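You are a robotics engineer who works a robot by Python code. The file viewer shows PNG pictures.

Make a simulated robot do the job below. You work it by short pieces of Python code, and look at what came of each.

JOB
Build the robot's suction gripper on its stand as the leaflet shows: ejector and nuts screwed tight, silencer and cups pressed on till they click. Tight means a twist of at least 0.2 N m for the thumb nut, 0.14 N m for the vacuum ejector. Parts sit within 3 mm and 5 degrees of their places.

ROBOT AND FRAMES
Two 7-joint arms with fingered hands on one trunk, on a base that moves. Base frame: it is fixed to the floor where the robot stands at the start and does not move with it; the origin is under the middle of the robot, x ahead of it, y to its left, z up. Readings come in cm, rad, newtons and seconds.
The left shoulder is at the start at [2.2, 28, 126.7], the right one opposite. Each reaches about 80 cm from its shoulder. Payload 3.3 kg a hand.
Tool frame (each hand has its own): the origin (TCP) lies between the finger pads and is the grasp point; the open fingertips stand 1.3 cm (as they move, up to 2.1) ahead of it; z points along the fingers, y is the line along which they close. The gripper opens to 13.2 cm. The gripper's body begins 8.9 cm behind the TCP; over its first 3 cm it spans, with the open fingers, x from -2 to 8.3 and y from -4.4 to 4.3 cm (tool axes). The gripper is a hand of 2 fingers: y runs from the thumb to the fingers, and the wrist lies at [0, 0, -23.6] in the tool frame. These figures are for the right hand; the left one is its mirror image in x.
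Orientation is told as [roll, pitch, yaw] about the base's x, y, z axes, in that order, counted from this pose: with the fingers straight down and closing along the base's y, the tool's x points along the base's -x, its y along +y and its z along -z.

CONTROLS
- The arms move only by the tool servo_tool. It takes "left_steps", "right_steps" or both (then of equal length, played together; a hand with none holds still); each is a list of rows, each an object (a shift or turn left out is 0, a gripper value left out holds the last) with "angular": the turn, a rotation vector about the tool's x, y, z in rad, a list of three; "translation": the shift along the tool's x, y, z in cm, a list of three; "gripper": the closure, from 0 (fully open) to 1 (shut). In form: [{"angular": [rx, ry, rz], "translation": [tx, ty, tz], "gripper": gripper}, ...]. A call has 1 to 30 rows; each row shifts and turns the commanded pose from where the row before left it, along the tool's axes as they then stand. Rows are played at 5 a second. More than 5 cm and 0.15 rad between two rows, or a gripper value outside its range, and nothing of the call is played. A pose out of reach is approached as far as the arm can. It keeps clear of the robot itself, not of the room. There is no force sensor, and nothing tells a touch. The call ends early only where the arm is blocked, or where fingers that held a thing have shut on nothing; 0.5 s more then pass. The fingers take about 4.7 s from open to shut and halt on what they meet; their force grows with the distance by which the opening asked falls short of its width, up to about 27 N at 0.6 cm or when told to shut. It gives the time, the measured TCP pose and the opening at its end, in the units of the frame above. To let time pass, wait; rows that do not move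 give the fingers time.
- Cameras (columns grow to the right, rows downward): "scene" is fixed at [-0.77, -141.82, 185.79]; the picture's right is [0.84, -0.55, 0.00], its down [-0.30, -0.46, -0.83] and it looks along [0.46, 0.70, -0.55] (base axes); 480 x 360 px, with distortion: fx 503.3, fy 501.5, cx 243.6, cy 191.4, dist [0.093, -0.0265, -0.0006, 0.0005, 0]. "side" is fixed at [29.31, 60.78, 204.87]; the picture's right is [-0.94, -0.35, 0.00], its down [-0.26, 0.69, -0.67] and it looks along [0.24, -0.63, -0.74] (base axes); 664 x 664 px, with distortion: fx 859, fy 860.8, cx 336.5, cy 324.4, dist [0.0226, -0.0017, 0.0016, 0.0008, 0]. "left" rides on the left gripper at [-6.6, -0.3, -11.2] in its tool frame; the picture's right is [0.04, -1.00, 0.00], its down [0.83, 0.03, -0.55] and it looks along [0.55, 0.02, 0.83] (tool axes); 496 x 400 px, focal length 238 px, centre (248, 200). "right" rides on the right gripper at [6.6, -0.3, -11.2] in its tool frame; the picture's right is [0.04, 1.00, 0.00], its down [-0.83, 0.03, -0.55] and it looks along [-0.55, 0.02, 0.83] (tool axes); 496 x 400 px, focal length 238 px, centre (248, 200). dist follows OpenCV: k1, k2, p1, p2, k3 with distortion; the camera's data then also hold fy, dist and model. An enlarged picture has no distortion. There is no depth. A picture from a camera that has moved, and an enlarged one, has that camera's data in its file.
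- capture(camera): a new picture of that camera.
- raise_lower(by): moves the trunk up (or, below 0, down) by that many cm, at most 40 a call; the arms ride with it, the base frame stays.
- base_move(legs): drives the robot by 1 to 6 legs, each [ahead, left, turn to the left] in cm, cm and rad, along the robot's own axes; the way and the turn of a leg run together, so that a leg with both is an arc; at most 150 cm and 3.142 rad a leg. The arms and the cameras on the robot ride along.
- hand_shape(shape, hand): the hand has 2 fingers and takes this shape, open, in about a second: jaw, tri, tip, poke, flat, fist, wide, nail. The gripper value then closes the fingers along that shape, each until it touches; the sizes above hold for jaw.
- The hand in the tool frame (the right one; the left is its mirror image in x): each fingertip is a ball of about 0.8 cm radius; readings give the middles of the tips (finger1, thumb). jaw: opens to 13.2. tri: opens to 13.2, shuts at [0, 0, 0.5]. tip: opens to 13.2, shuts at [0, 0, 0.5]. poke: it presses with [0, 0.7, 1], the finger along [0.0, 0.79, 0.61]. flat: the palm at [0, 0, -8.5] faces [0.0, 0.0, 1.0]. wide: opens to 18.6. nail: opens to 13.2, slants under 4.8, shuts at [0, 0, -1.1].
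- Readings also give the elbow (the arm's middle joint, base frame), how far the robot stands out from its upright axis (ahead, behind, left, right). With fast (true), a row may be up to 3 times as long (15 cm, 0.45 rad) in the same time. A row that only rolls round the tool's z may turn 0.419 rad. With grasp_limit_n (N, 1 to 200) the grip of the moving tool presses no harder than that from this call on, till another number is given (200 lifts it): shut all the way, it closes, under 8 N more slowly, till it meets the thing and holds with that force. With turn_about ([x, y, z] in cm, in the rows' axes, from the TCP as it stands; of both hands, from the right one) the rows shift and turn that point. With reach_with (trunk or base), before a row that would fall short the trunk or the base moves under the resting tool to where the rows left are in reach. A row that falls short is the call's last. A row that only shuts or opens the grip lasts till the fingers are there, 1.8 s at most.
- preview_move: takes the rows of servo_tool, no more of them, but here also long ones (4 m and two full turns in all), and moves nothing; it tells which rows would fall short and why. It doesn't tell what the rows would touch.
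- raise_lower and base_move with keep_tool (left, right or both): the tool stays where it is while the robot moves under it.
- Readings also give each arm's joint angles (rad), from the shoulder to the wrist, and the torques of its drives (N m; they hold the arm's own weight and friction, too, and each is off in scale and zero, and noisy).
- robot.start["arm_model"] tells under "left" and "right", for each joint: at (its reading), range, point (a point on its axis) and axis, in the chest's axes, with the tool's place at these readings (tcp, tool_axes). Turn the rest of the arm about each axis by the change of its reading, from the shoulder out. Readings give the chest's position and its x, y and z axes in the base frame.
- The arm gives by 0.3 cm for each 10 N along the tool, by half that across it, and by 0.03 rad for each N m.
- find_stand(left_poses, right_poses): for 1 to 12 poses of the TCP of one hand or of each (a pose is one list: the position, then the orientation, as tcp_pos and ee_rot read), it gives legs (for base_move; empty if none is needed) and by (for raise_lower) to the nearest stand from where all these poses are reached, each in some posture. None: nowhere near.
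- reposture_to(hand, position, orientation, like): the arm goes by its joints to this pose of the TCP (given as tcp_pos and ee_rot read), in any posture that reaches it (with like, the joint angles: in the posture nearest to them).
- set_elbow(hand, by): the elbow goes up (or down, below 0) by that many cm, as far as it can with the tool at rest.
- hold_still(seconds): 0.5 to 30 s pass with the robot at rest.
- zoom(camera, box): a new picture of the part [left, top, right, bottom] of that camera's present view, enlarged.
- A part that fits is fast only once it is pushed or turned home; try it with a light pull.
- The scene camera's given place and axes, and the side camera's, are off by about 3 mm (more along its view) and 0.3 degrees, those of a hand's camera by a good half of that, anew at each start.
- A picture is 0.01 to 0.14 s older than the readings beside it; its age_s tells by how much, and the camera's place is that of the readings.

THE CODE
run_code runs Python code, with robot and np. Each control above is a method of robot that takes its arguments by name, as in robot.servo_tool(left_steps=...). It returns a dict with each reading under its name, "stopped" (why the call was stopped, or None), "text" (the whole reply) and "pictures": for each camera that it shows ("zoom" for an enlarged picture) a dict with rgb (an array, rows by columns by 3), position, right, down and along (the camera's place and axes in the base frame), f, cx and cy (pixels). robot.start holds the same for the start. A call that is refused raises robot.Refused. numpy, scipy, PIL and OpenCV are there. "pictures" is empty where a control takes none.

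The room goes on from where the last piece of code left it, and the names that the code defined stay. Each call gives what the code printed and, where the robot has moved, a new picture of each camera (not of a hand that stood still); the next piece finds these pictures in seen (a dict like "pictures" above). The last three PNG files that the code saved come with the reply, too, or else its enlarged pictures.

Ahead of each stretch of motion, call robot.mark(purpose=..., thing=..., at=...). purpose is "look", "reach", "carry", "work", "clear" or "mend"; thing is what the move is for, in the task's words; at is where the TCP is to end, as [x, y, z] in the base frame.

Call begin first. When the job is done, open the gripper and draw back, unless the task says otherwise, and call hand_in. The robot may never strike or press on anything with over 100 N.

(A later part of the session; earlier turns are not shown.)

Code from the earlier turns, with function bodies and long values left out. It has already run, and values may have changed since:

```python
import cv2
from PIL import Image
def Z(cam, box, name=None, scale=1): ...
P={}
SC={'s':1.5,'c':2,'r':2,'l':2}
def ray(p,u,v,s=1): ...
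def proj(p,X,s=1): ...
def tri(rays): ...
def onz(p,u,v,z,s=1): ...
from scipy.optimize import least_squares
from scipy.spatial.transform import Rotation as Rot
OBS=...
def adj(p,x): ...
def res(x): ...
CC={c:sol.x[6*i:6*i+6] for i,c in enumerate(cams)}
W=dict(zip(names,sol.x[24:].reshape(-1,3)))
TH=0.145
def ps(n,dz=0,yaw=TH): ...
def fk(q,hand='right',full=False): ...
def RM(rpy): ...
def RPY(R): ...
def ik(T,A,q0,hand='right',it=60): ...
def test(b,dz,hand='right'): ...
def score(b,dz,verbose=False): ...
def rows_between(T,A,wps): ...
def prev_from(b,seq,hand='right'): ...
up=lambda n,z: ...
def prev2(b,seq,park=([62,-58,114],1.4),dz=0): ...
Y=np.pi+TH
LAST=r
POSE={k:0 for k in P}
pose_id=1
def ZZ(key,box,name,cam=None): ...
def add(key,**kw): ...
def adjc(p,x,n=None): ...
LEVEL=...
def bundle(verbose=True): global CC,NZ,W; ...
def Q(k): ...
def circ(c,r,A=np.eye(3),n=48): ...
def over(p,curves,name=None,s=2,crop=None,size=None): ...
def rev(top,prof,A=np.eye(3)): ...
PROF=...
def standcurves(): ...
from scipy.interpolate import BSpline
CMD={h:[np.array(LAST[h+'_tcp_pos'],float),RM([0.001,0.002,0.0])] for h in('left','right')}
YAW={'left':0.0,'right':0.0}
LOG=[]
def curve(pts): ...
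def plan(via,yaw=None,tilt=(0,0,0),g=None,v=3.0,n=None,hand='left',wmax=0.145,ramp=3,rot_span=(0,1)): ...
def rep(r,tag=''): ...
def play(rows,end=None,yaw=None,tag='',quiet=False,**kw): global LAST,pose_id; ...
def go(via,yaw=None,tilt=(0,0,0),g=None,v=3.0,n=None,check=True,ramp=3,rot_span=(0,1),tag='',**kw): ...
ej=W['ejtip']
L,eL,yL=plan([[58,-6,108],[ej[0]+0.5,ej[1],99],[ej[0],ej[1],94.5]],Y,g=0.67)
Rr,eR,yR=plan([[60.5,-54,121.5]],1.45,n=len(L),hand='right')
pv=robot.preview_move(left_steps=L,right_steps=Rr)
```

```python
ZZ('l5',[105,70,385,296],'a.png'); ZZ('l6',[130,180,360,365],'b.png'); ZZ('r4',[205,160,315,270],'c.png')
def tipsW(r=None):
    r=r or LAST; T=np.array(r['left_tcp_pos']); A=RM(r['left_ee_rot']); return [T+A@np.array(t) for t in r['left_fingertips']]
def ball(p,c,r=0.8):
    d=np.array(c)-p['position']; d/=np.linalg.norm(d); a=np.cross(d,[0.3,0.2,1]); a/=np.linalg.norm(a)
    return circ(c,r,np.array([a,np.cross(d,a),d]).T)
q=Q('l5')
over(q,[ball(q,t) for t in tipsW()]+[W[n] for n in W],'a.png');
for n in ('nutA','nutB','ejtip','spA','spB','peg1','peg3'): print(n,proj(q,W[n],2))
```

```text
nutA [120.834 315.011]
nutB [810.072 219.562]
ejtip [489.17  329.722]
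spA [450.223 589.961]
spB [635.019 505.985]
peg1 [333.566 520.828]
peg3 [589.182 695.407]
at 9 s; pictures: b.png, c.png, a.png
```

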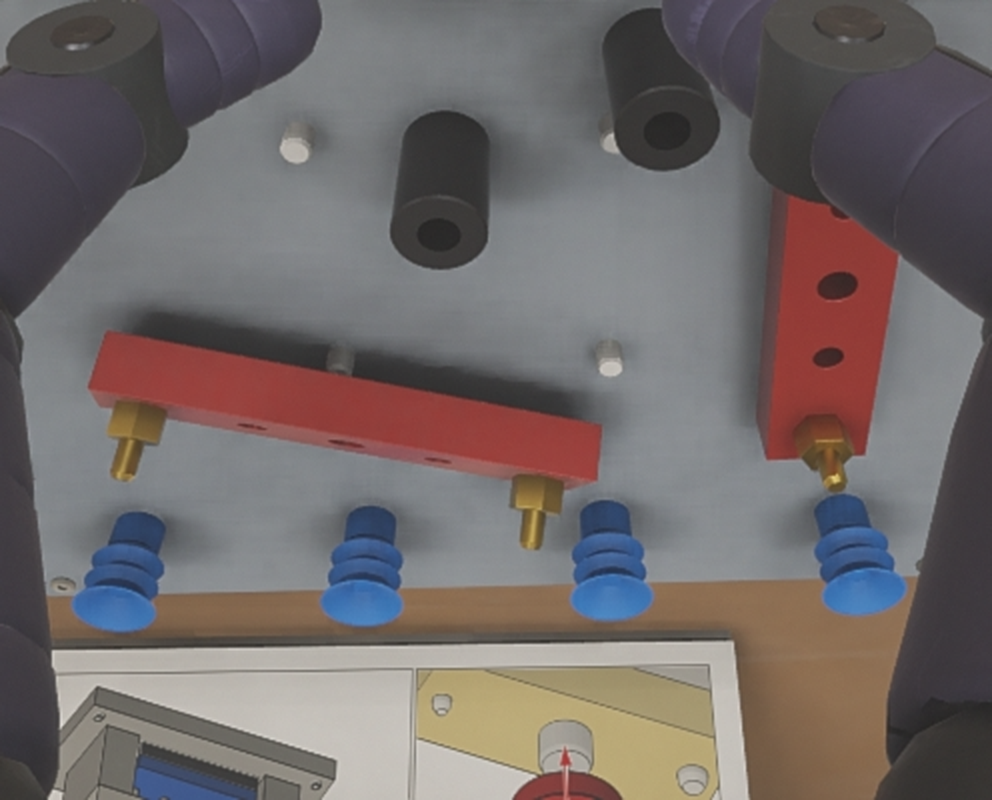

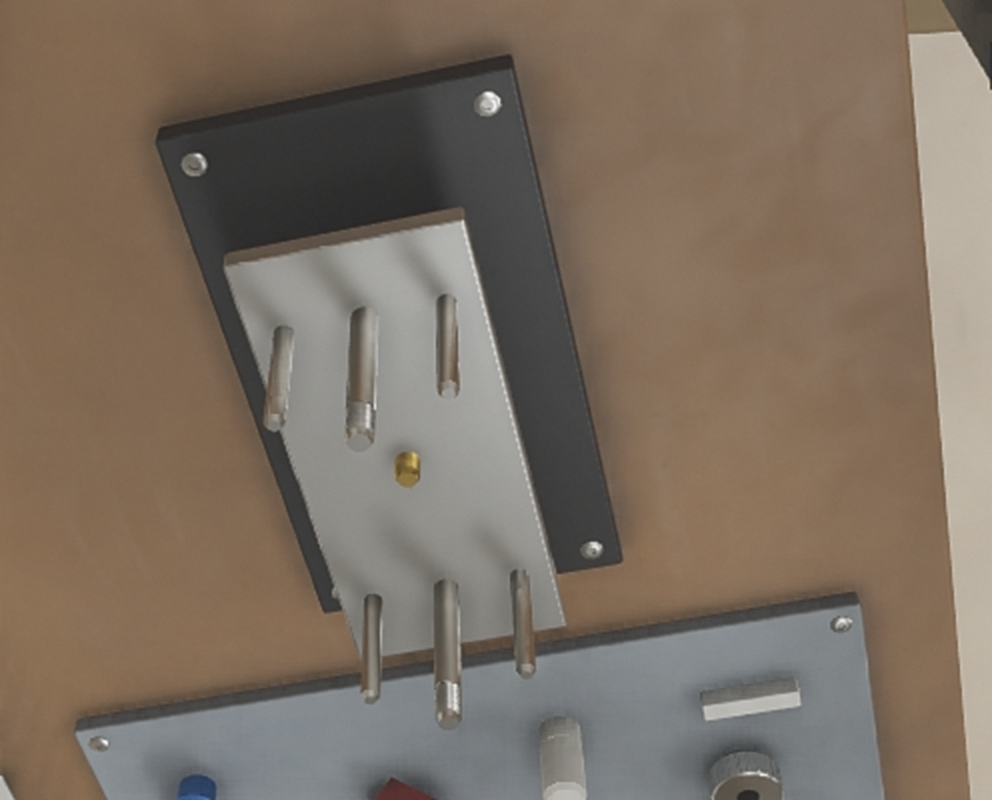

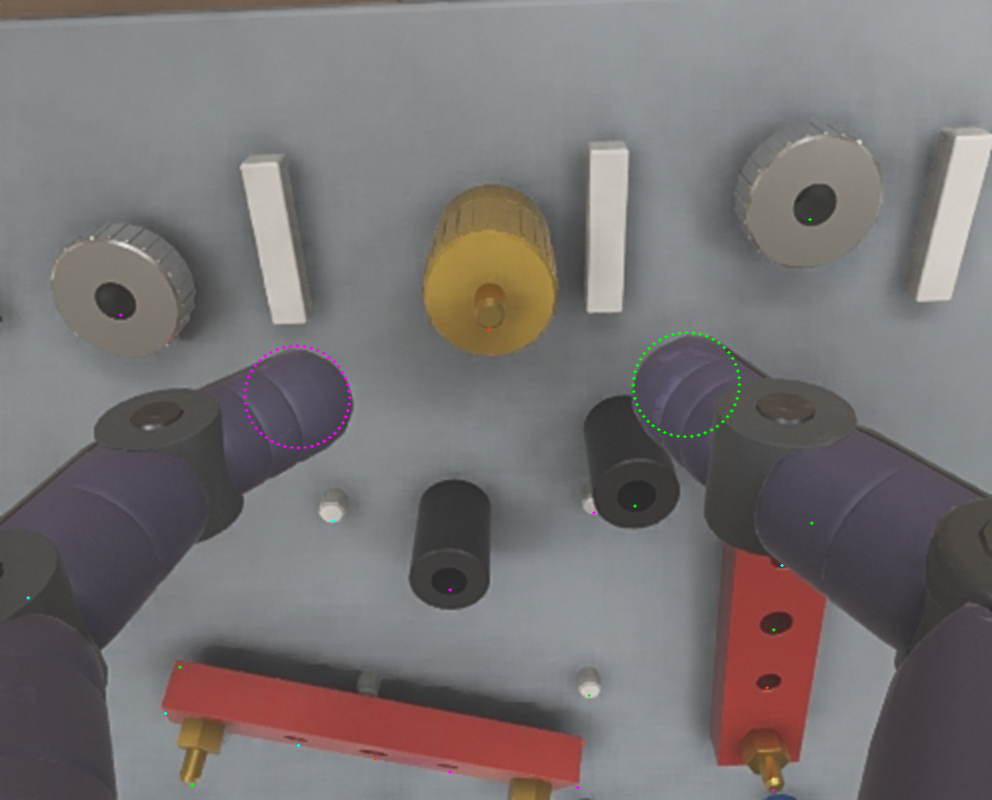

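```python
add('l5',nutA=(115,300),nutB=(815,204),ejtip=(489,314),spA=(449,580),spB=(636,495),peg1=(331,511),peg3=(589,690),Ac=(775,622),Af=(768,681))
add('l6',spA=(439,234),spB=(667,130),peg1=(295,151),peg3=(610,368),Ac=(837,285),Af=(828,357),cup1=(114,609),cup2=(362,604),cup3=(612,598),cup4=(864,592),Bk1=(89,388),Bk2=(598,480),Bk3=(107,332),Bk4=(601,424),tsFR=(62,587))
add('r4',studR=(359,440),studL=(449,721),pinRn=(449,391),pinRf=(273,426),pinLn=(527,674),pinLf=(370,698),brass=(407,477),bsRn=(487,104),bsRf=(194,165),bsLn=(593,551),plRn=(465,221),plRf=(224,267),plLn=(566,626),tsNR=(842,625),tsFR=(98,745))
def toolcam(p,r):
    T=np.array(r['left_tcp_pos']); A=RM(r['left_ee_rot']); q=dict(p); q['position']=A.T@(p['position']-T)
    for k in('right','down','along'): q[k]=A.T@p[k]
    return q
t5=toolcam(P['l5'],LAST); t0=toolcam(P['l1'],robot.start)
print({k:t5[k] for k in('position','right','down','along')}); print({k:t0[k] for k in('position','right','down','along')})
tq=adjc(t5,CC['l']); tf=adjc(toolcam(seen['left'],LAST),CC['l'])
def onx(p,u,v,x,s): o,d=ray(p,u,v,s); return o+d*(x-o[0])/d[0]
for w in (0.9,1.0,1.1,1.2,1.3): print(w,onx(tq,157,416,-w-0.08,2),onx(tq,196,512,w,2),onx(tq,786,408,-w-.08,2),onx(tf,93,235,-w-.2,1),onx(tf,399,230,-w-.2,1))
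im=Image.fromarray(seen['left']['rgb']).resize((992,800),Image.LANCZOS); im.save('a.png')
pp=Z('right',[270,270,350,380],'b.png',2)
```

```text
{'position': array([ -6.501,  -0.391, -11.192]), 'right': array([ 0.042, -0.999,  0.002]), 'down': array([ 0.832,  0.033, -0.554]), 'along': array([0.554, 0.025, 0.832])}
{'position': array([ -6.589,  -0.25 , -11.207]), 'right': array([ 0.04 , -0.999,  0.002]), 'down': array([ 0.833,  0.033, -0.553]), 'along': array([0.552, 0.024, 0.833])}
0.9 [-0.98   4.268 -1.61 ] [ 0.9    4.347 -1.191] [-0.98  -3.776 -1.93 ] [-1.1    5.009 -4.951] [-1.1   -5.219 -5.134]
1.0 [-1.08   4.18  -1.785] [ 1.     4.414 -1.056] [-1.08  -3.716 -2.099] [-1.2    4.904 -5.066] [-1.2   -5.13  -5.246]
1.1 [-1.18   4.092 -1.959] [ 1.1   4.48 -0.92] [-1.18  -3.656 -2.267] [-1.3    4.8   -5.182] [-1.3   -5.042 -5.358]
1.2 [-1.28   4.003 -2.134] [ 1.2    4.547 -0.785] [-1.28  -3.596 -2.436] [-1.4    4.696 -5.297] [-1.4   -4.953 -5.47 ]
1.3 [-1.38   3.915 -2.308] [ 1.3    4.614 -0.65 ] [-1.38  -3.535 -2.605] [-1.5    4.591 -5.413] [-1.5   -4.864 -5.582]
at 9 s; pictures: a.png, b.png
```

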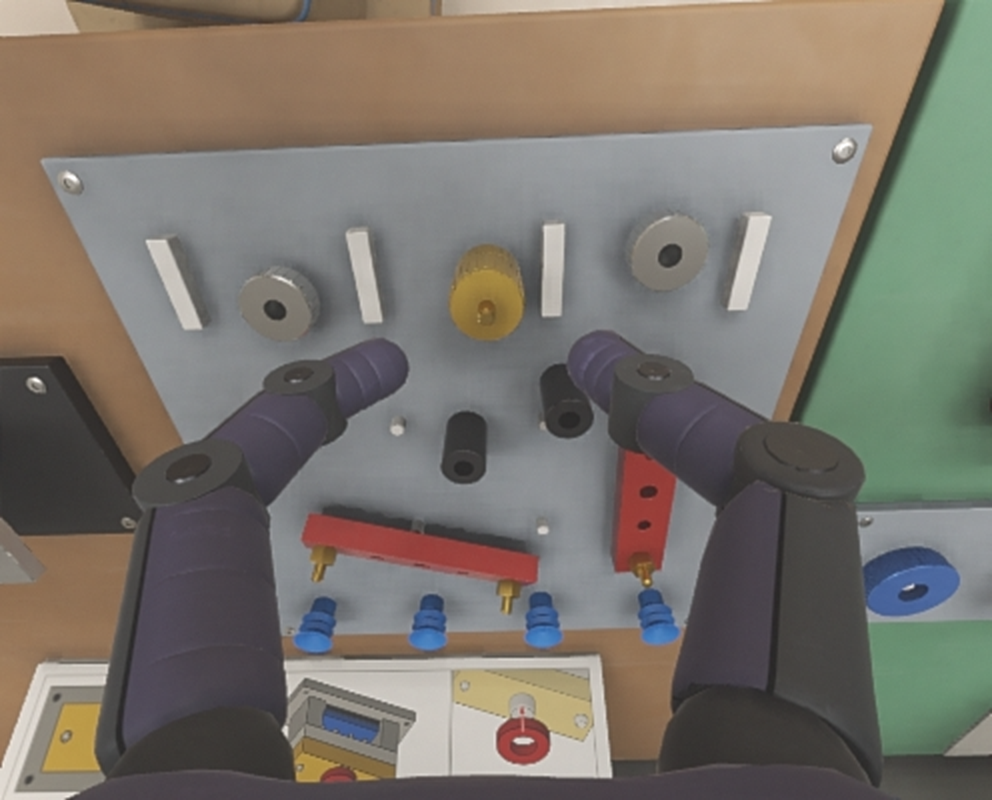

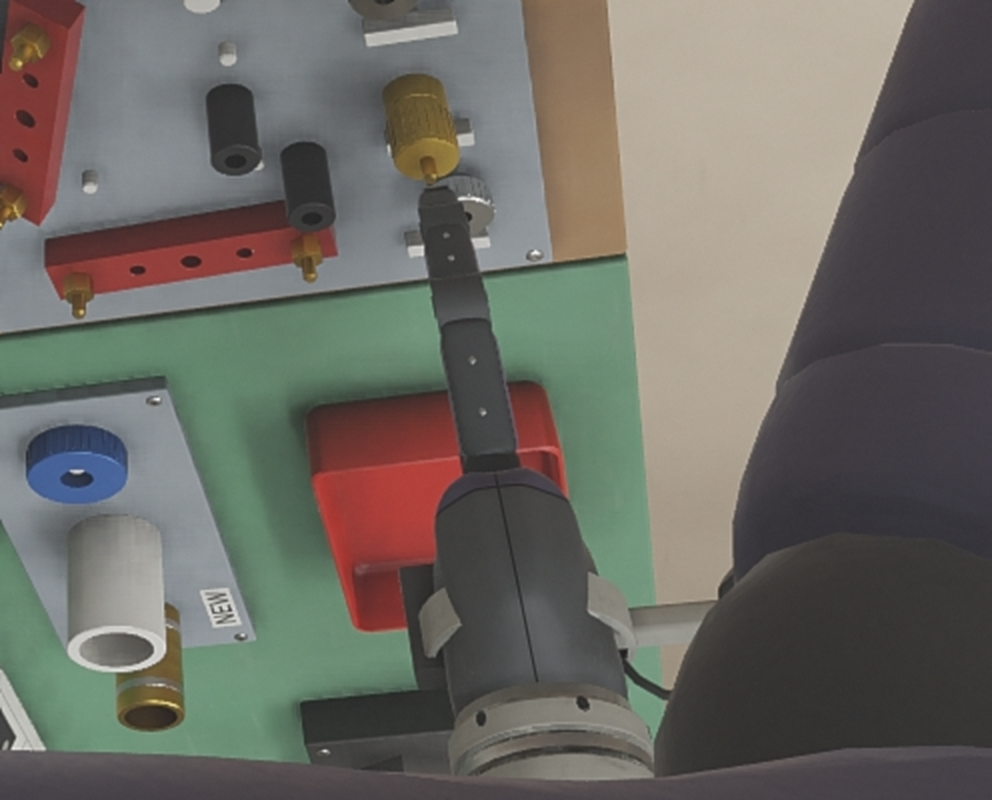

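```python
def orth(C): U,_,Vt=np.linalg.svd(C); return U@Vt
t3=toolcam(P['l3'],{'left_tcp_pos':[63.41,-22.3,122.57],'left_ee_rot':[0.003,0.004,0.0]}); print(t3['position'],t3['right'],t3['along'])
Cn=orth(sum(np.array([t['right'],t['down'],t['along']]).T for t in (t0,t3,t5)))
NOM=dict(position=np.array([-6.57,-0.3,-11.19]),right=Cn[:,0],down=Cn[:,1],along=Cn[:,2])
def TC(p,x=None):
    q=dict(p); q.update(NOM); return adjc(q,CC['l'] if x is None else x)
TIPOBS=[('l5',[-0.01,3.04,0.53],(300,398)),('l5',[-0.06,-3.01,0.42],(686,387))]
import inspect
def bundle(verbose=True):
    global CC,W,NZ
    names=[n for n in OBS if len(OBS[n])>1]; keys=sorted({k for n in names for k in OBS[n]})
    pz=sorted({(k[0],POSE[k]) for k in keys if k[0] in 'rl'})
    X0=np.array([W[n] if n in W else tri([ray(P[k],*uv,SC[k[0]]) for k,uv in OBS[n].items()])[0] for n in names])
    idx={k:([i for i,n in enumerate(names) if k in OBS[n]],np.array([OBS[n][k] for n in names if k in OBS[n]],float)) for k in keys}
    n0=24+6*len(pz)
    def unpack(x): return {c:x[6*i:6*i+6] for i,c in enumerate('scrl')},{z:x[24+6*i:30+6*i] for i,z in enumerate(pz)},x[n0:].reshape(-1,3)
    def res(x,det=False):
        C,N,X=unpack(x); out=[]; D={}
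        for k in keys:
            e=proj(adjc(P[k],C[k[0]],N.get((k[0],POSE[k]))),X[idx[k][0]],SC[k[0]])-idx[k][1]; D[k]=e; out.append(e.ravel()/1.0)
        if det: return D
        for c in 'scrl':
            f=1 if c in 'sc' else 0.55
            out+=[C[c][:3]/(0.25*f),C[c][3:]/(np.radians(0.25)*f)]
        for z in pz: out+=[N[z][:3]/(np.array([.3,.3,.12]) if z[1]==0 else 0.15),N[z][3:]/0.003]
        for g in LEVEL:
            z=np.array([X[names.index(n),2] for n in g]); out.append((z-z.mean())/0.015)
        for k,Xt,uv in TIPOBS: out.append((proj(TC(P[k],C['l']),Xt,2)-uv)/2.0)
        return np.concatenate(out)
    sol=least_squares(res,np.r_[np.zeros(n0),X0.ravel()],loss='soft_l1',f_scale=2,x_scale='jac')
    CC,NZ,X=unpack(sol.x); W=dict(W); W.update(zip(names,X)); D=res(sol.x,True)
    for c in 'scrl': print(c,CC[c][:3],np.degrees(CC[c][3:]))
    for z in pz: print(z,NZ[z][:3],NZ[z][3:]*1000)
    print({k:round(float(np.sqrt((D[k]**2).mean())),2) for k in keys})
    for n in (names if verbose is True else verbose): print(n,W[n])
bundle(['ejtip','brass','studL','studR','sil','tsNR','cup1'])
def tcp_from(q):
    h=TC(q); Cw=np.array([q['right'],q['down'],q['along']]).T; Ct=np.array([h['right'],h['down'],h['along']]).T
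    A=Cw@Ct.T; return q['position']-A@h['position'],A
def showpose(T,A):
    print('seen tcp',T,'minus cmd',T-CMD['left'][0],'minus read',T-LAST['left_tcp_pos'],'rot-cmd mrad',np.round(Rot.from_matrix(A@CMD['left'][1].T).as_rotvec()*1000,1))
Tw,Aw=tcp_from(Q('l5')); showpose(Tw,Aw)
print('ej in tool',Aw.T@(W['ejtip']-Tw))
p=TC(robot.start['pictures']['left'])
ims=[over(p,[ball(p,np.array(t))],None,8,t,(400,400)) for t in robot.start['left_fingertips']]
Image.fromarray(np.hstack(ims)).save('a.png')
```

```text
[ -6.515  -0.197 -11.157] [ 0.041 -0.999 -0.002] [0.55  0.021 0.835]
s [ 0.134 -0.1   -0.218] [0.086 0.12  0.052]
c [-0.064  0.096 -0.001] [-0.249 -0.188 -0.044]
r [ 0.027  0.063 -0.045] [-0.11  -0.224  0.032]
l [0.177 0.072 0.159] [ 0.039  0.095 -0.119]
('l', 0) [ 0.05  -0.08  -0.042] [ 0.107  0.19  -1.557]
('l', 1) [-0.127 -0.019 -0.019] [ 0.027 -0.587  3.576]
('l', 2) [ 0.138 -0.084 -0.051] [-0.164  1.089  1.363]
('r', 0) [0.02  0.034 0.024] [-0.758 -1.493 -1.869]
('r', 1) [-0.008  0.088  0.082] [-1.262 -0.087 -0.248]
('r', 2) [ 0.064  0.026 -0.033] [ 0.824 -1.681 -1.445]
{'c1': 0.42, 'c2': 0.52, 'c3': 0.75, 'l1': 0.17, 'l2': 0.1, 'l3': 0.67, 'l4': 1.55, 'l5': 0.42, 'l6': 0.47, 'r1': 0.91, 'r2': 0.78, 'r3': 0.76, 'r4': 0.85, 's1': 0.21, 's2': 0.43, 's3': 0.5, 's4': 0.44, 's5': 0.7}
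ejtip [49.941  0.927 91.045]
brass [ 62.79  -27.054  92.663]
studL [ 62.011 -21.717  97.492]
studR [ 63.562 -32.39   97.494]
sil [58.503 -9.542 90.381]
tsNR [ 48.093 -14.257  87.11 ]
cup1 [72.757 -7.428 89.619]
seen tcp [49.957  1.027 94.555] minus cmd [-0.147  0.034  0.055] minus read [ 0.217 -0.003 -0.035] rot-cmd mrad [3.5 0.7 1.3]
ej in tool [-0.03   0.11   3.509]
at 9 s; pictures: a.png
```

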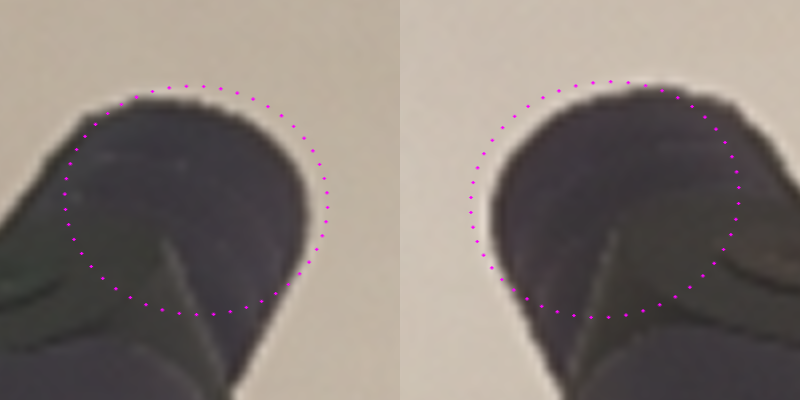

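```python
CMD['left']=[Tw,Aw]
def grip(g,limit=None,tag='grip',n=1):
    kw={} if limit is None else {'grasp_limit_n':limit}
    r=play([{'gripper':float(g)}]*n,tag=tag,**kw); print('tips',r['left_fingertips']); return r
G=lambda gap:1-gap/13.25
go([W['ejtip']+[0,0,-1.05]],v=1.5)
r=grip(1,15); print(r['text'])
def zc(key,X,w,name):
    cam={'s':'side','c':'scene','r':'right','l':'left'}[key[0]]
    p=robot.capture(camera=cam)['pictures'][cam]; H,Wd=p['rgb'].shape[:2]
    u,v=proj(adjc(p,CC[key[0]]),X); h=w*H/Wd
    u=np.clip(u,w/2,Wd-w/2); v=np.clip(v,h/2,H-h/2)
    return ZZ(key,[u-w/2,v-h/2,u+w/2,v+h/2],name)
ZZ('l7',[60,60,430,358],'a.png'); ZZ('l8',[185,125,305,222],'b.png')
```

```text
t 10.4 tcp [49.77  1.04 90.  ] d [-0.171  0.113  0.005] drot [-2. -0. -0.] yaw 3.29 gap 4.38 tq [9.59, -1.64, 4.22, 0.41, 0.02, -0.14, -0.08] 
grip t 12.0 tcp [49.79  1.03 90.01] d [-0.151  0.103  0.015] drot [-4. -3. -0.] yaw 3.29 gap 2.21 tq [9.11, -1.91, 4.45, 0.22, 0.01, -0.07, -0.12] 
tips [[0.04, 1.88, 0.51], [0.0, -1.86, 0.44]]
clock: 12.0
left_tcp_pos: [49.79, 1.03, 90.01]
left_ee_rot: [0.004, 0.002, -2.997]
left_finger_gap: 2.21
left_shape: jaw
left_fingertips: [[0.04, 1.88, 0.51], [0.0, -1.86, 0.44]]
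left_joint angles: [1.805, 1.07, -2.19, 2.314, -1.178, -0.204, 1.314]
left_joint torques: [9.11, -1.91, 4.45, 0.22, 0.01, -0.07, -0.12]
left_elbow: [42.39, 17.68, 128.65]
right_tcp_pos: [60.38, -53.96, 121.52]
right_ee_rot: [0.002, 0.003, 1.448]
right_finger_gap: 13.17
right_shape: jaw
right_fingertips: [[-0.11, 7.37, 0.46], [0.01, -7.37, 0.48]]
right_joint angles: [2.676, 0.251, -2.246, 1.712, -1.126, 0.988, -0.131]
right_joint torques: [9.34, 0.83, 3.33, -5.06, 0.0, 0.01, 0.12]
right_elbow: [41.16, -67.62, 151.25]
left joints allow a turn about the tool's z of: [4.189, -1.571]
trunk travel left (down, up): [-54.8, 21.3]
robot x, y, heading: [24.08, -34.49, 0.0]
stands out: [44.5, 31.0, 59.5, 39.7]
chest position: [24.8, -34.48, 126.71]
chest axes: [[0.9999, 0.0021, -0.0137], [-0.0022, 1.0, -0.0011], [0.0137, 0.0011, 0.9999]]
at 12 s; pictures: scene, left, side, a.png, b.png
```

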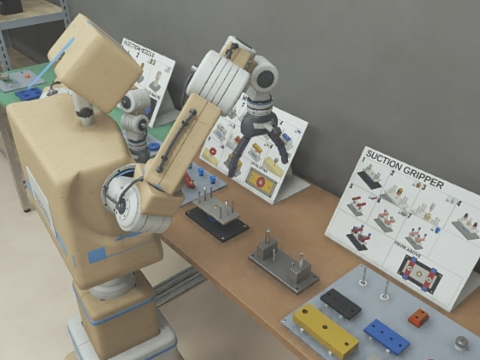

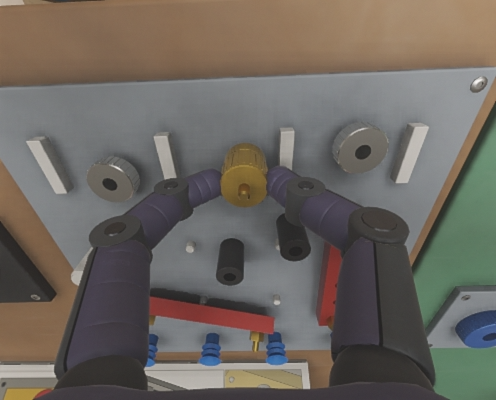

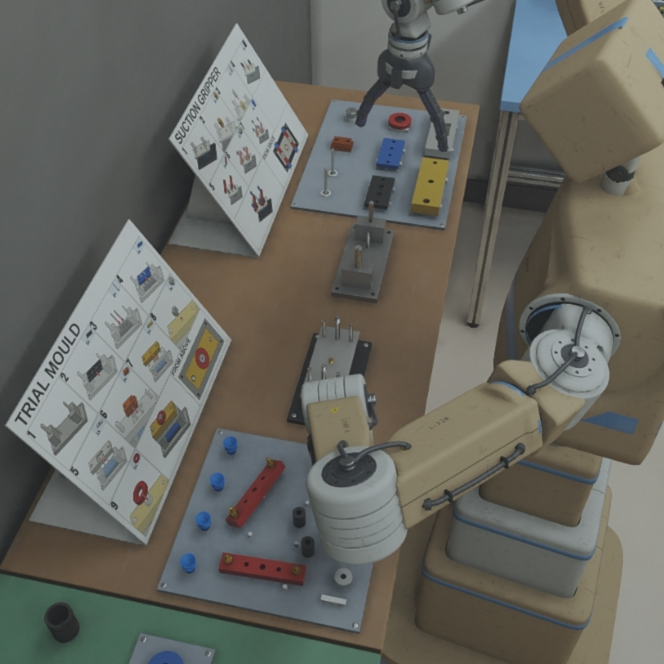

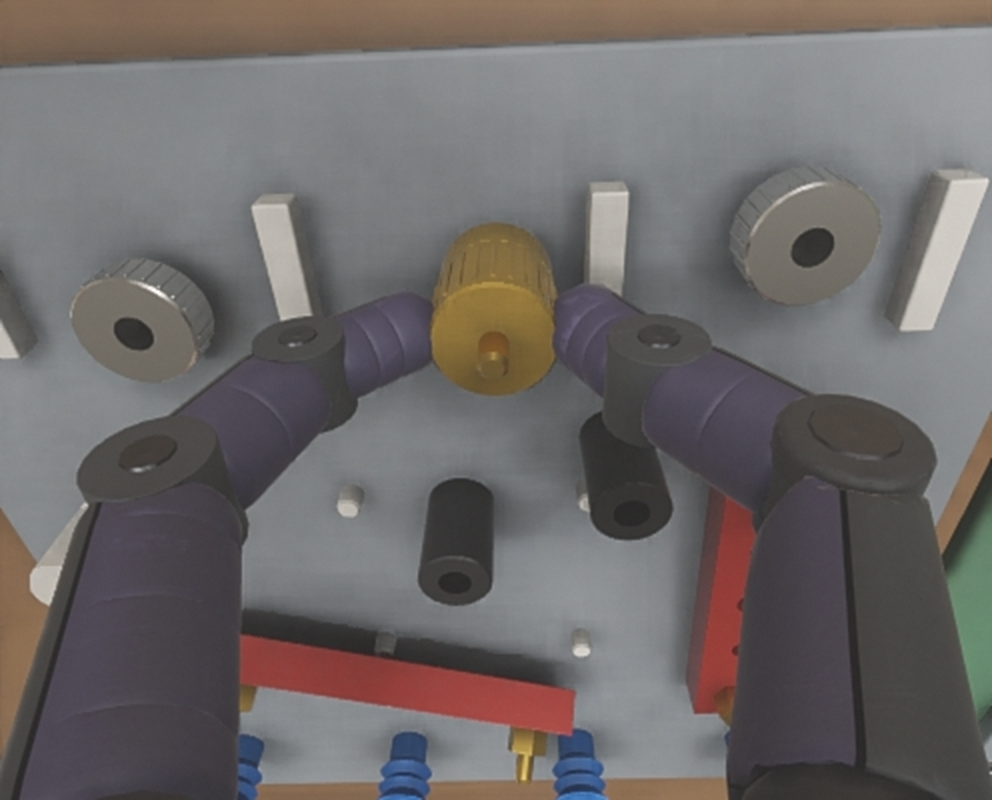

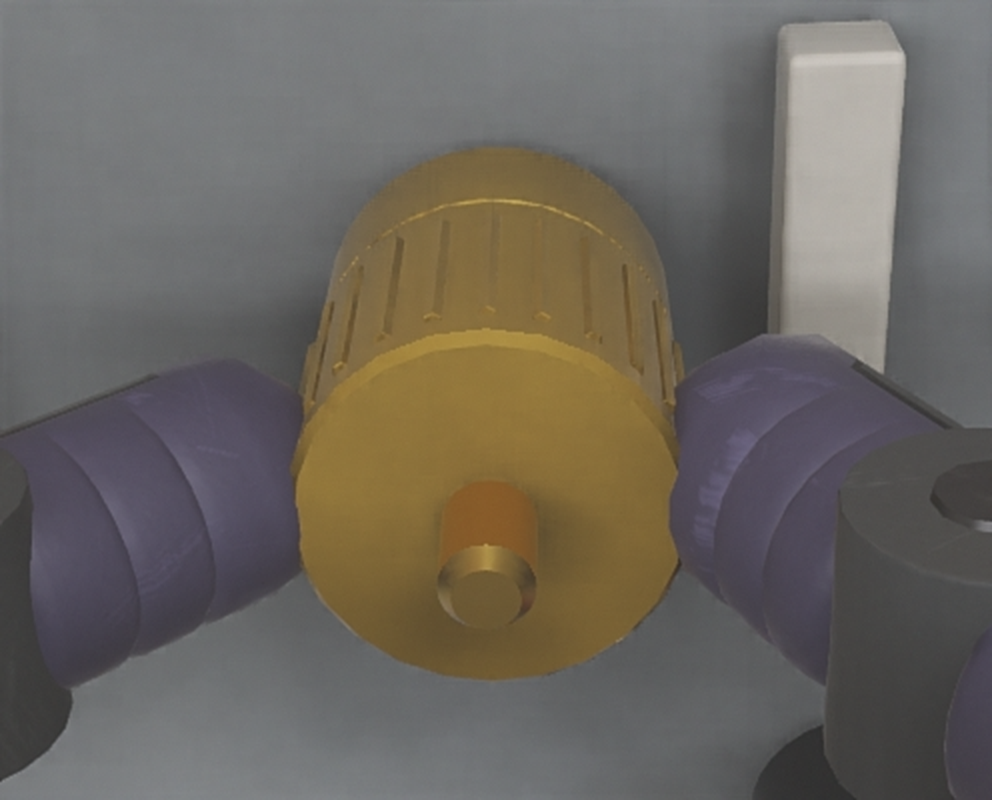

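```python
from scipy.ndimage import map_coordinates, gaussian_filter
def pnp(obs,setcmd=True,rotsig=0.004):
    k0=list(obs)[0]; c=k0[0]
    def res(n):
        return np.concatenate([(proj(adjc(P[k],CC[c],n),np.array([W[m] for m in o]),SC[c])-np.array(list(o.values()))).ravel() for k,o in obs.items()]+[n[:3]/0.2,n[3:]/rotsig])
    s=least_squares(res,np.zeros(6),loss='soft_l1',f_scale=2,x_scale=[1,1,1,.05,.05,.05]); NZ[(c,POSE[k0])]=s.x
    print('pnp res',np.round(s.fun[:-6],1),'nz',s.x[:3],s.x[3:]*1000)
    if c=='l':
        T,A=tcp_from(Q(k0)); showpose(T,A)
        if setcmd: CMD['left']=[T,A]
        return T,A
def edges(p,pts,tan,rng):
    im=gaussian_filter(p['rgb'].astype(float),(0.8,0.8,0)); uv=proj(p,pts); t=proj(p,pts+tan*0.01)-uv; t/=np.linalg.norm(t,axis=1)[:,None]; n=np.c_[-t[:,1],t[:,0]]
    s=np.arange(-rng-1,rng+1.01,0.25); xy=uv[:,None]+n[:,None]*s[None,:,None]
    v=np.stack([map_coordinates(im[...,c],[xy[...,1]-.5,xy[...,0]-.5],order=1,mode='nearest') for c in range(3)],-1)
    g=np.linalg.norm(v[:,4:]-v[:,:-4],axis=-1); s=s[2:-2]; gw=g*np.exp(-(s/(1.5*rng))**2); i=gw.argmax(1)
    wgt=np.where(np.abs(s[None]-s[i][:,None])<=0.75,g**2,0); d=(wgt*s).sum(1)/(wgt.sum(1)+1e-9)
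    H,Wd=im.shape[:2]; ok=(g.max(1)>2.5)&(uv[:,0]>2)&(uv[:,0]<Wd-2)&(uv[:,1]>2)&(uv[:,1]<H-2)
    return uv+n*d[:,None],n,ok
def fit(views,x0,sig,rngs=(6,4,2,1.5)):
    # views: list of (picture, model(x)->(pts,tangents))
    x=np.array(x0,float); sig=np.array(sig,float)
    for rng in rngs:
        E=[edges(p,*m(x),rng) for p,m in views]
        f=lambda y:np.concatenate([(((proj(p,m(y)[0])-e)*n).sum(1))[ok]/0.6 for (p,m),(e,n,ok) in zip(views,E)])
        def res(y):
            r=f(y); return np.r_[np.sign(r)*np.sqrt(np.log1p(r*r)),(y-x0)/sig]
        s=least_squares(res,x,x_scale=sig); x=s.x
    r=f(x)*0.6; sd=np.sqrt(np.diag(np.linalg.inv(s.jac.T@s.jac)))
    print('fit',x,'sd',sd,'n',len(r),'med px %.2f'%np.median(np.abs(r)))
    return x
def arcs(c,up,campos,spec,step=6):
    # spec: (r,z,[(a0,a1),..]) angle 0 faces the camera
    up=up/np.linalg.norm(up); e1=campos-c; e1=e1-up*(e1@up); e1/=np.linalg.norm(e1); e2=np.cross(up,e1); Pn=[];Tn=[]
    for r,z,rs in spec:
        a=np.radians(np.concatenate([np.arange(a0,a1+.1,step) for a0,a1 in rs]))
        Pn.append(c+up*z+r*(np.outer(np.cos(a),e1)+np.outer(np.sin(a),e2))); Tn.append(-np.outer(np.sin(a),e1)+np.outer(np.cos(a),e2))
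    return np.vstack(Pn),np.vstack(Tn)
Tw,Aw=pnp({'l7':dict(nutA=(133,333),nutB=(812,246),spA=(454,582),spB=(631,513),peg1=(348,506),peg3=(582,649))})
e0=Aw.T@(W['ejtip']-Tw); print('expected',e0)
q=TC(P['l8']); upT=Aw.T@[0,0,1.]
m=lambda x:arcs(x[:3],upT,q['position'],[(x[3],-0.1,[(-70,70),(130,230)]),(x[4],x[5],[(120,240),(-60,60)]),(x[6],-4.03,[(-60,60)])])
x=fit([(q,m)],np.r_[e0,0.3,1.25,-0.85,1.22],[.2,.2,.02,.05,.05,.1,.1])
over(q,[m(x)[0],x[:3]],'a.png');
tq=TC(P['l7'])
print('joints',onx(tq,297,336,-0.98,2),onx(tq,659,336,-1.05,2),onx(tq,147,454,-1.15,2),onx(tq,856,433,-1.25,2))
```

```text
pnp res [-0.1  0.   0.1  0.   0.5 -0.4 -0.1 -0.5  0.1  1.  -0.6  0.1] nz [ 0.134 -0.02  -0.043] [-2.579 -1.41   0.01 ]
seen tcp [50.022  0.964 89.937] minus cmd [ 0.081  0.037 -0.059] minus read [ 0.232 -0.066 -0.073] rot-cmd mrad [-4.3 -6.2 -1.3]
expected [-0.08   0.031 -1.109]
fit [ 0.022 -0.014 -1.114  0.306  1.308 -0.967  1.321] sd [0.012 0.002 0.019 0.002 0.003 0.005 0.006] n 101 med px 0.23
joints [-0.98   3.356 -1.416] [-1.05  -2.819 -1.945] [-1.15   4.389 -4.717] [-1.25  -4.668 -4.835]
at 12 s; pictures: a.png
```

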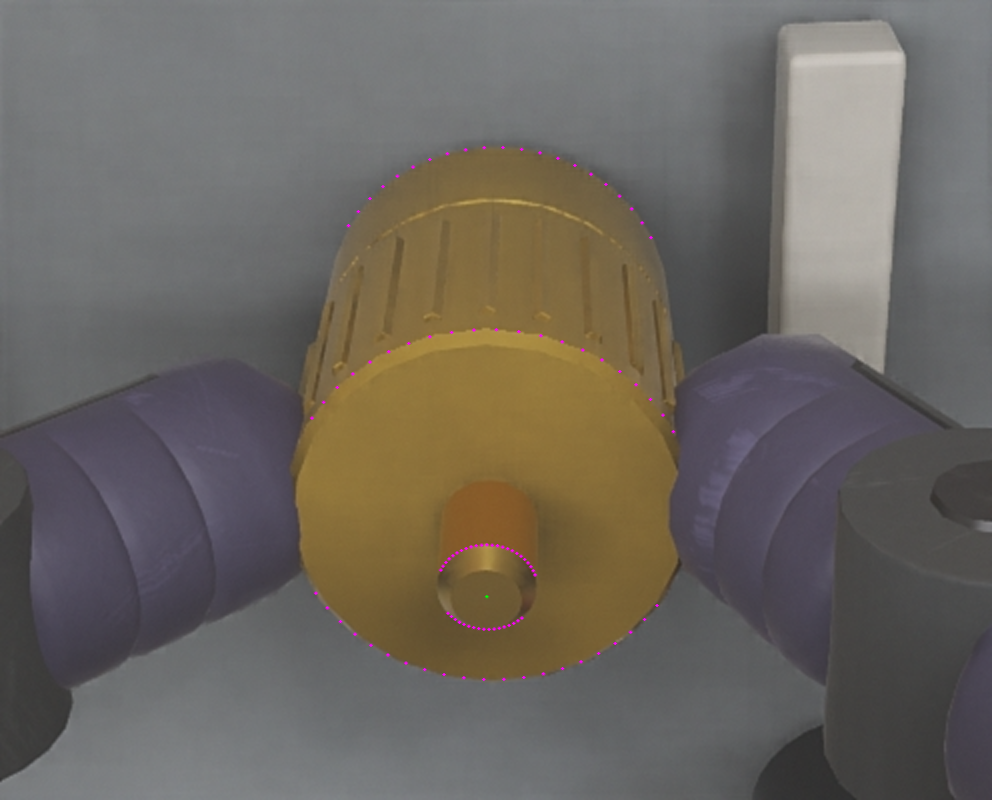

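```python
EJ=x.copy()
ex=np.array([np.cos(TH),np.sin(TH),0]); ey=np.array([-np.sin(TH),np.cos(TH),0]); ez=np.array([0,0,1.])
OB={n:(W[n],0.4) for n in('studL','studR')}; OB.update({n:(W[n],0.3) for n in('pinLn','pinLf','pinRn','pinRf','Atn','Atf','Btm','Btp')})
OB.update({n:(W[n],1.0) for n in('spA','spB')}); OB.update({n:(W[n],1.38) for n in('nutA','nutB')}); OB['sil']=(W['sil'],0.8)
OB.update({'cup%d'%i:(W['cup%d'%i],1.15) for i in (1,2,3,4)}); OB.update({n:(W[n],0.35) for n in('peg1','peg2','peg3')})
def spheres(gap,held=()):
    d=(gap-2.2)/2.2; S=[]
    for sg,ch in ((1,[(1.88+1.16*d,0.5,.8),(3.36+.91*d,-1.42-.2*d,.88),(4.39+.57*d,-4.72-.3*d,1.0),(3.3,-9,1.1)]),(-1,[(1.86+1.15*d,0.45,.8),(2.82+.91*d,-1.95-.1*d,.95),(4.67+.42*d,-4.84-.45*d,1.1),(3.3,-9,1.1)])):
        for a,b in zip(ch,ch[1:]):
            for t in np.linspace(0,1,7): y,z,r=np.array(a)*(1-t)+np.array(b)*t; S.append([0,sg*y,z,r])
    return np.array(S+list(held))
def clear(rows,gap,held=(),skip=()):
    T,A=CMD['left']; S=spheres(gap,held); best={}
    for i,r in enumerate(rows):
        for k in range(1,5):
            Tk=T+A@np.array(r.get('translation',[0,0,0]))*k/4; Ak=A@Rot.from_rotvec(np.array(r.get('angular',[0,0,0]))*k/4).as_matrix(); X=Tk+S[:,:3]@Ak.T
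            for n,(c,rad) in OB.items():
                if n in skip: continue
                d=(np.hypot(np.maximum(0,np.linalg.norm(X[:,:2]-c[:2],axis=1)-rad),np.maximum(0,X[:,2]-c[2]))-S[:,3]).min()
                if d<best.get(n,(9,))[0]: best[n]=(round(float(d),2),i)
        T,A=Tk,Ak
    b=sorted(best.items(),key=lambda kv:kv[1])[:4]; print(len(rows),'rows; clearance',b); return b[0][1][0] if b else 9
T=CMD['left'][0]; b=W['brass']
via=[T+[0,0,7],[57,-13,104],[b[0],b[1],105],[b[0],b[1],96.4]]
rows,_,_=plan(via,4.2,v=3.5,rot_span=(0.15,0.9))
if clear(rows,2.2,[[0,0,2.2,1.5]])>0.5:
    robot.mark(purpose="carry",thing="vacuum ejector",at=[float(b[0]),float(b[1]),95.3])
    r=go(via,4.2,v=3.5,rot_span=(0.15,0.9)); print(r['left_joint angles'],r.get("left joints allow a turn about the tool's z of"))
    ZZ('l9',[90,30,410,288],'a.png'); zc('c4',b+[0,0,2],80,'b.png'); zc('r5',b+[0,0,2],82,'c.png'); ZZ('l10',[185,125,305,222],None)
```

```text
15 rows; clearance [('pinRf', (2.63, 14)), ('studL', (2.72, 12)), ('nutB', (2.82, 0)), ('pinLn', (2.98, 14))]
 t 13.4 tcp [51.95 -3.53 98.75] d [-10.84   23.524   2.35 ] drot [   1.   -2. -749.] yaw 4.20 gap 0.01 tq [9.79, -2.16, 4.39, -1.65, 0.03, -0.04, -0.16] STOP stopped in row 5 (left hand): the held thing left the tool; the commanded pose is now the measured one
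clock: 13.4
left_tcp_pos: [51.95, -3.53, 98.75]
left_ee_rot: [0.001, 0.002, -2.832]
left_finger_gap: 0.01
left_shape: jaw
left_fingertips: [[0.01, 0.7, 0.5], [0.03, -0.96, 0.48]]
left_joint angles: [2.068, 0.897, -2.073, 2.402, -1.279, 0.115, 1.752]
left_joint torques: [9.79, -2.16, 4.39, -1.65, 0.03, -0.04, -0.16]
left_elbow: [44.78, 14.4, 134.99]
right_tcp_pos: [60.35, -53.96, 121.53]
right_ee_rot: [0.002, 0.003, 1.448]
right_finger_gap: 13.17
right_shape: jaw
right_fingertips: [[-0.11, 7.37, 0.46], [0.01, -7.37, 0.48]]
right_joint angles: [2.677, 0.251, -2.246, 1.714, -1.127, 0.99, -0.131]
right_joint torques: [9.36, 0.52, 3.37, -5.73, 0.04, 0.08, 0.01]
right_elbow: [41.48, -67.61, 151.39]
left joints allow a turn about the tool's z of: [4.712, -1.222]
trunk travel left (down, up): [-54.8, 21.3]
robot x, y, heading: [24.08, -34.48, 0.0]
stands out: [44.5, 31.1, 56.4, 39.7]
chest position: [24.97, -34.58, 126.59]
chest axes: [[0.9999, 0.0022, -0.0138], [-0.0022, 1.0, -0.0009], [0.0138, 0.001, 0.9999]]
stopped in row 5 (left hand): the held thing left the tool; the commanded pose is now the measured one
Traceback (most recent call last):
  File "code28", line 28, in <module>
    r=go(via,4.2,v=3.5,rot_span=(0.15,0.9)); print(r['left_joint angles'],r.get("left joints allow a turn about the tool's z of"))
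  File "code22", line 41, in go
    return play(rows,end,y,tag,**kw)
  File "code22", line 34, in play
    if r['stopped']: print(r['text']); raise RuntimeError('stopped')
                                       ^^^^^^^^^^^^^^^^^^^^^^^^^^^^^
RuntimeError: stopped
at 14 s; pictures: scene, left, side
```

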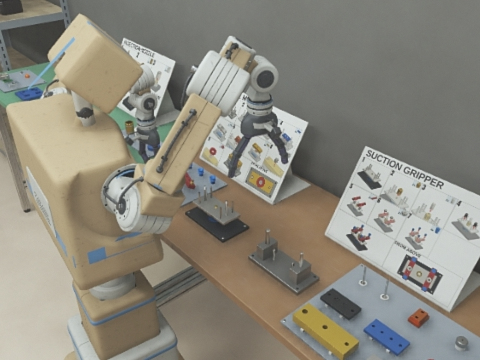

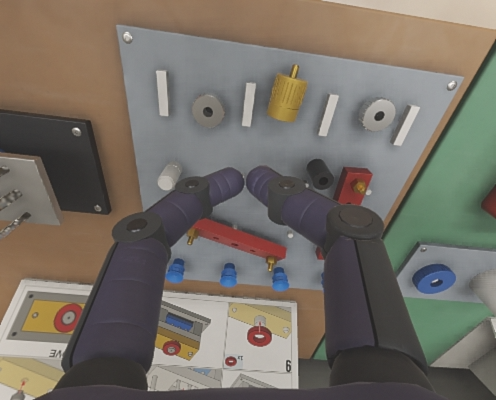

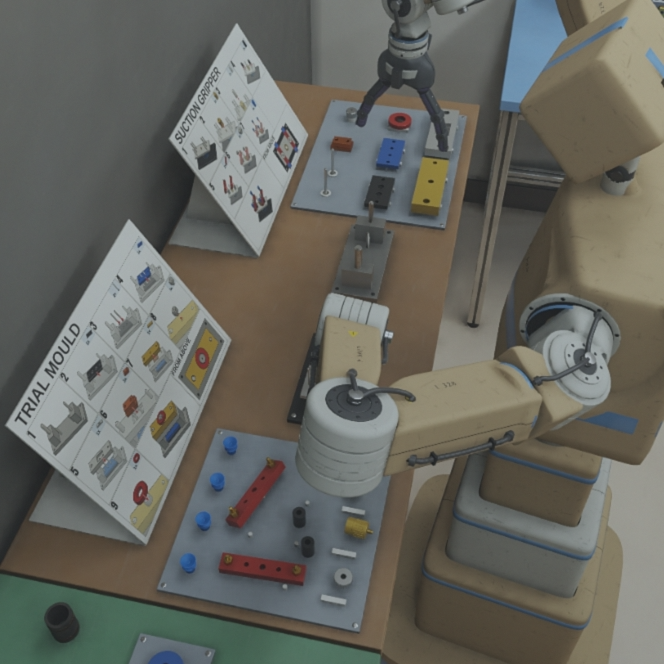

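```python
YAW['left']=-2.832+2*np.pi; CMD['left']=[np.array(LAST['left_tcp_pos']),RM(LAST['left_ee_rot'])]
ZZ('l9',[110,15,470,305],'a.png'); ZZ('s6',[305,480,415,590],'b.png'); ZZ('l10',[165,125,325,254],'c.png');
```

```text
at 14 s; pictures: a.png, b.png, c.png
```

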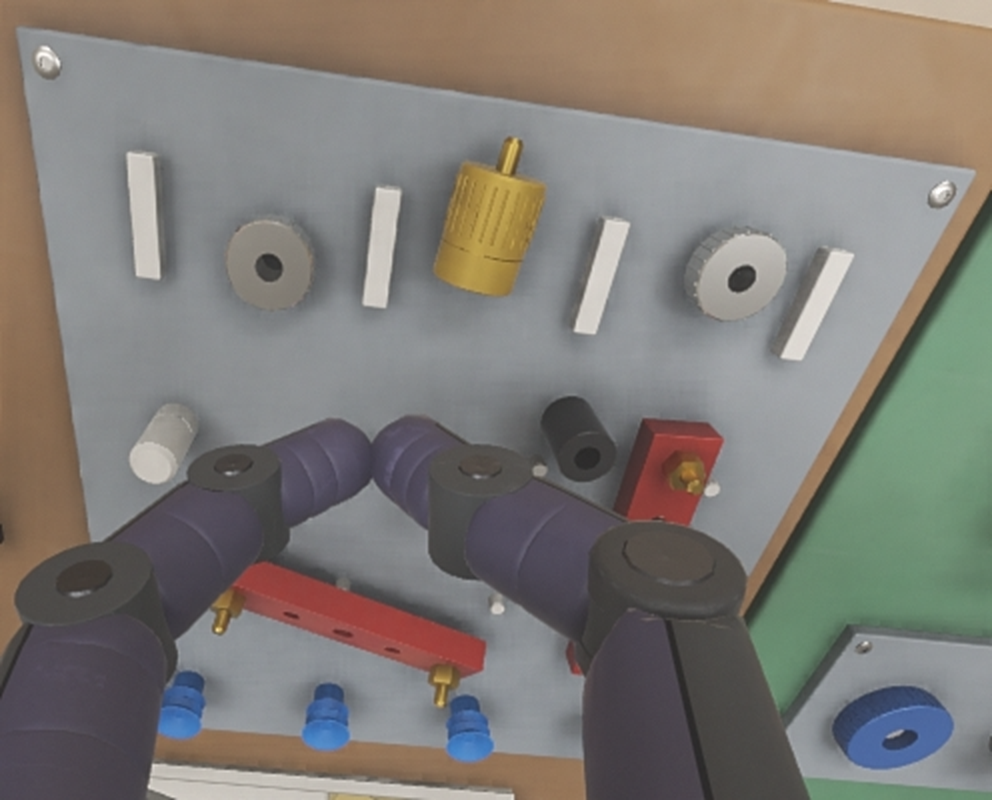

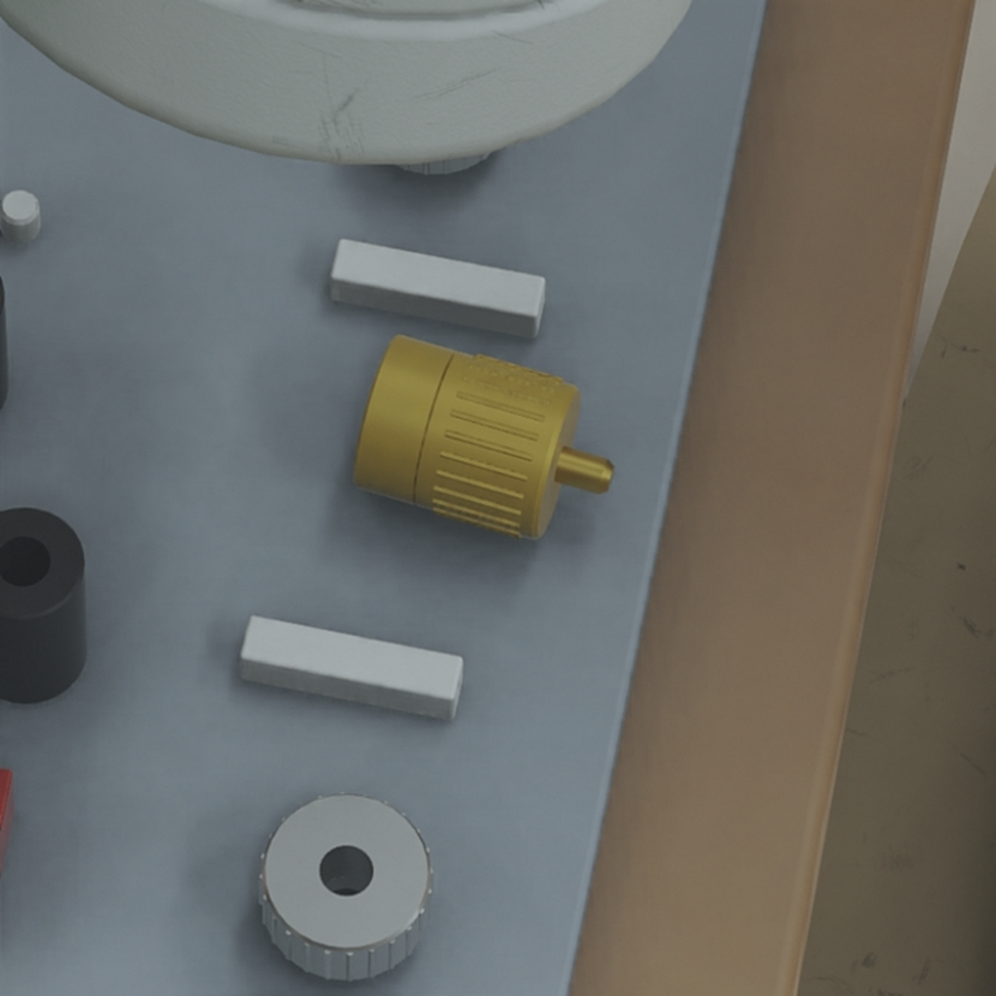

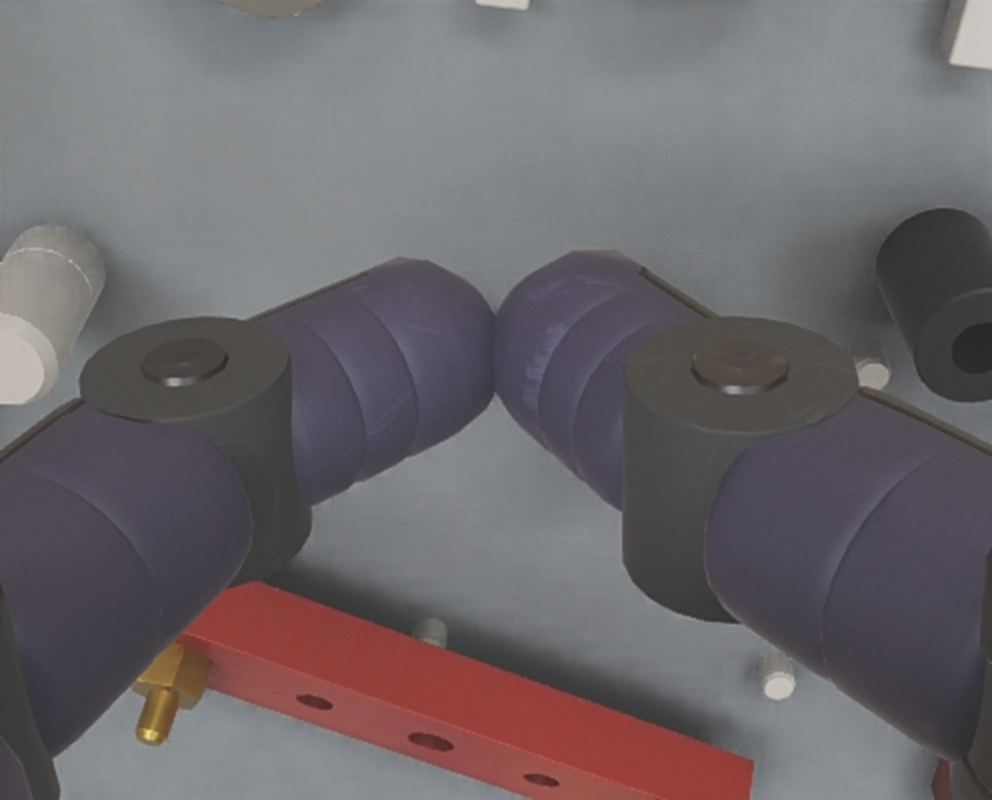

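```python
ZZ('l11',[235,55,340,140],'a.png'); ZZ('c4',[110,115,190,175],'b.png'); zc('r5',[50,0,91],82,'c.png');
```

```text
at 14 s; pictures: a.png, b.png, c.png
```

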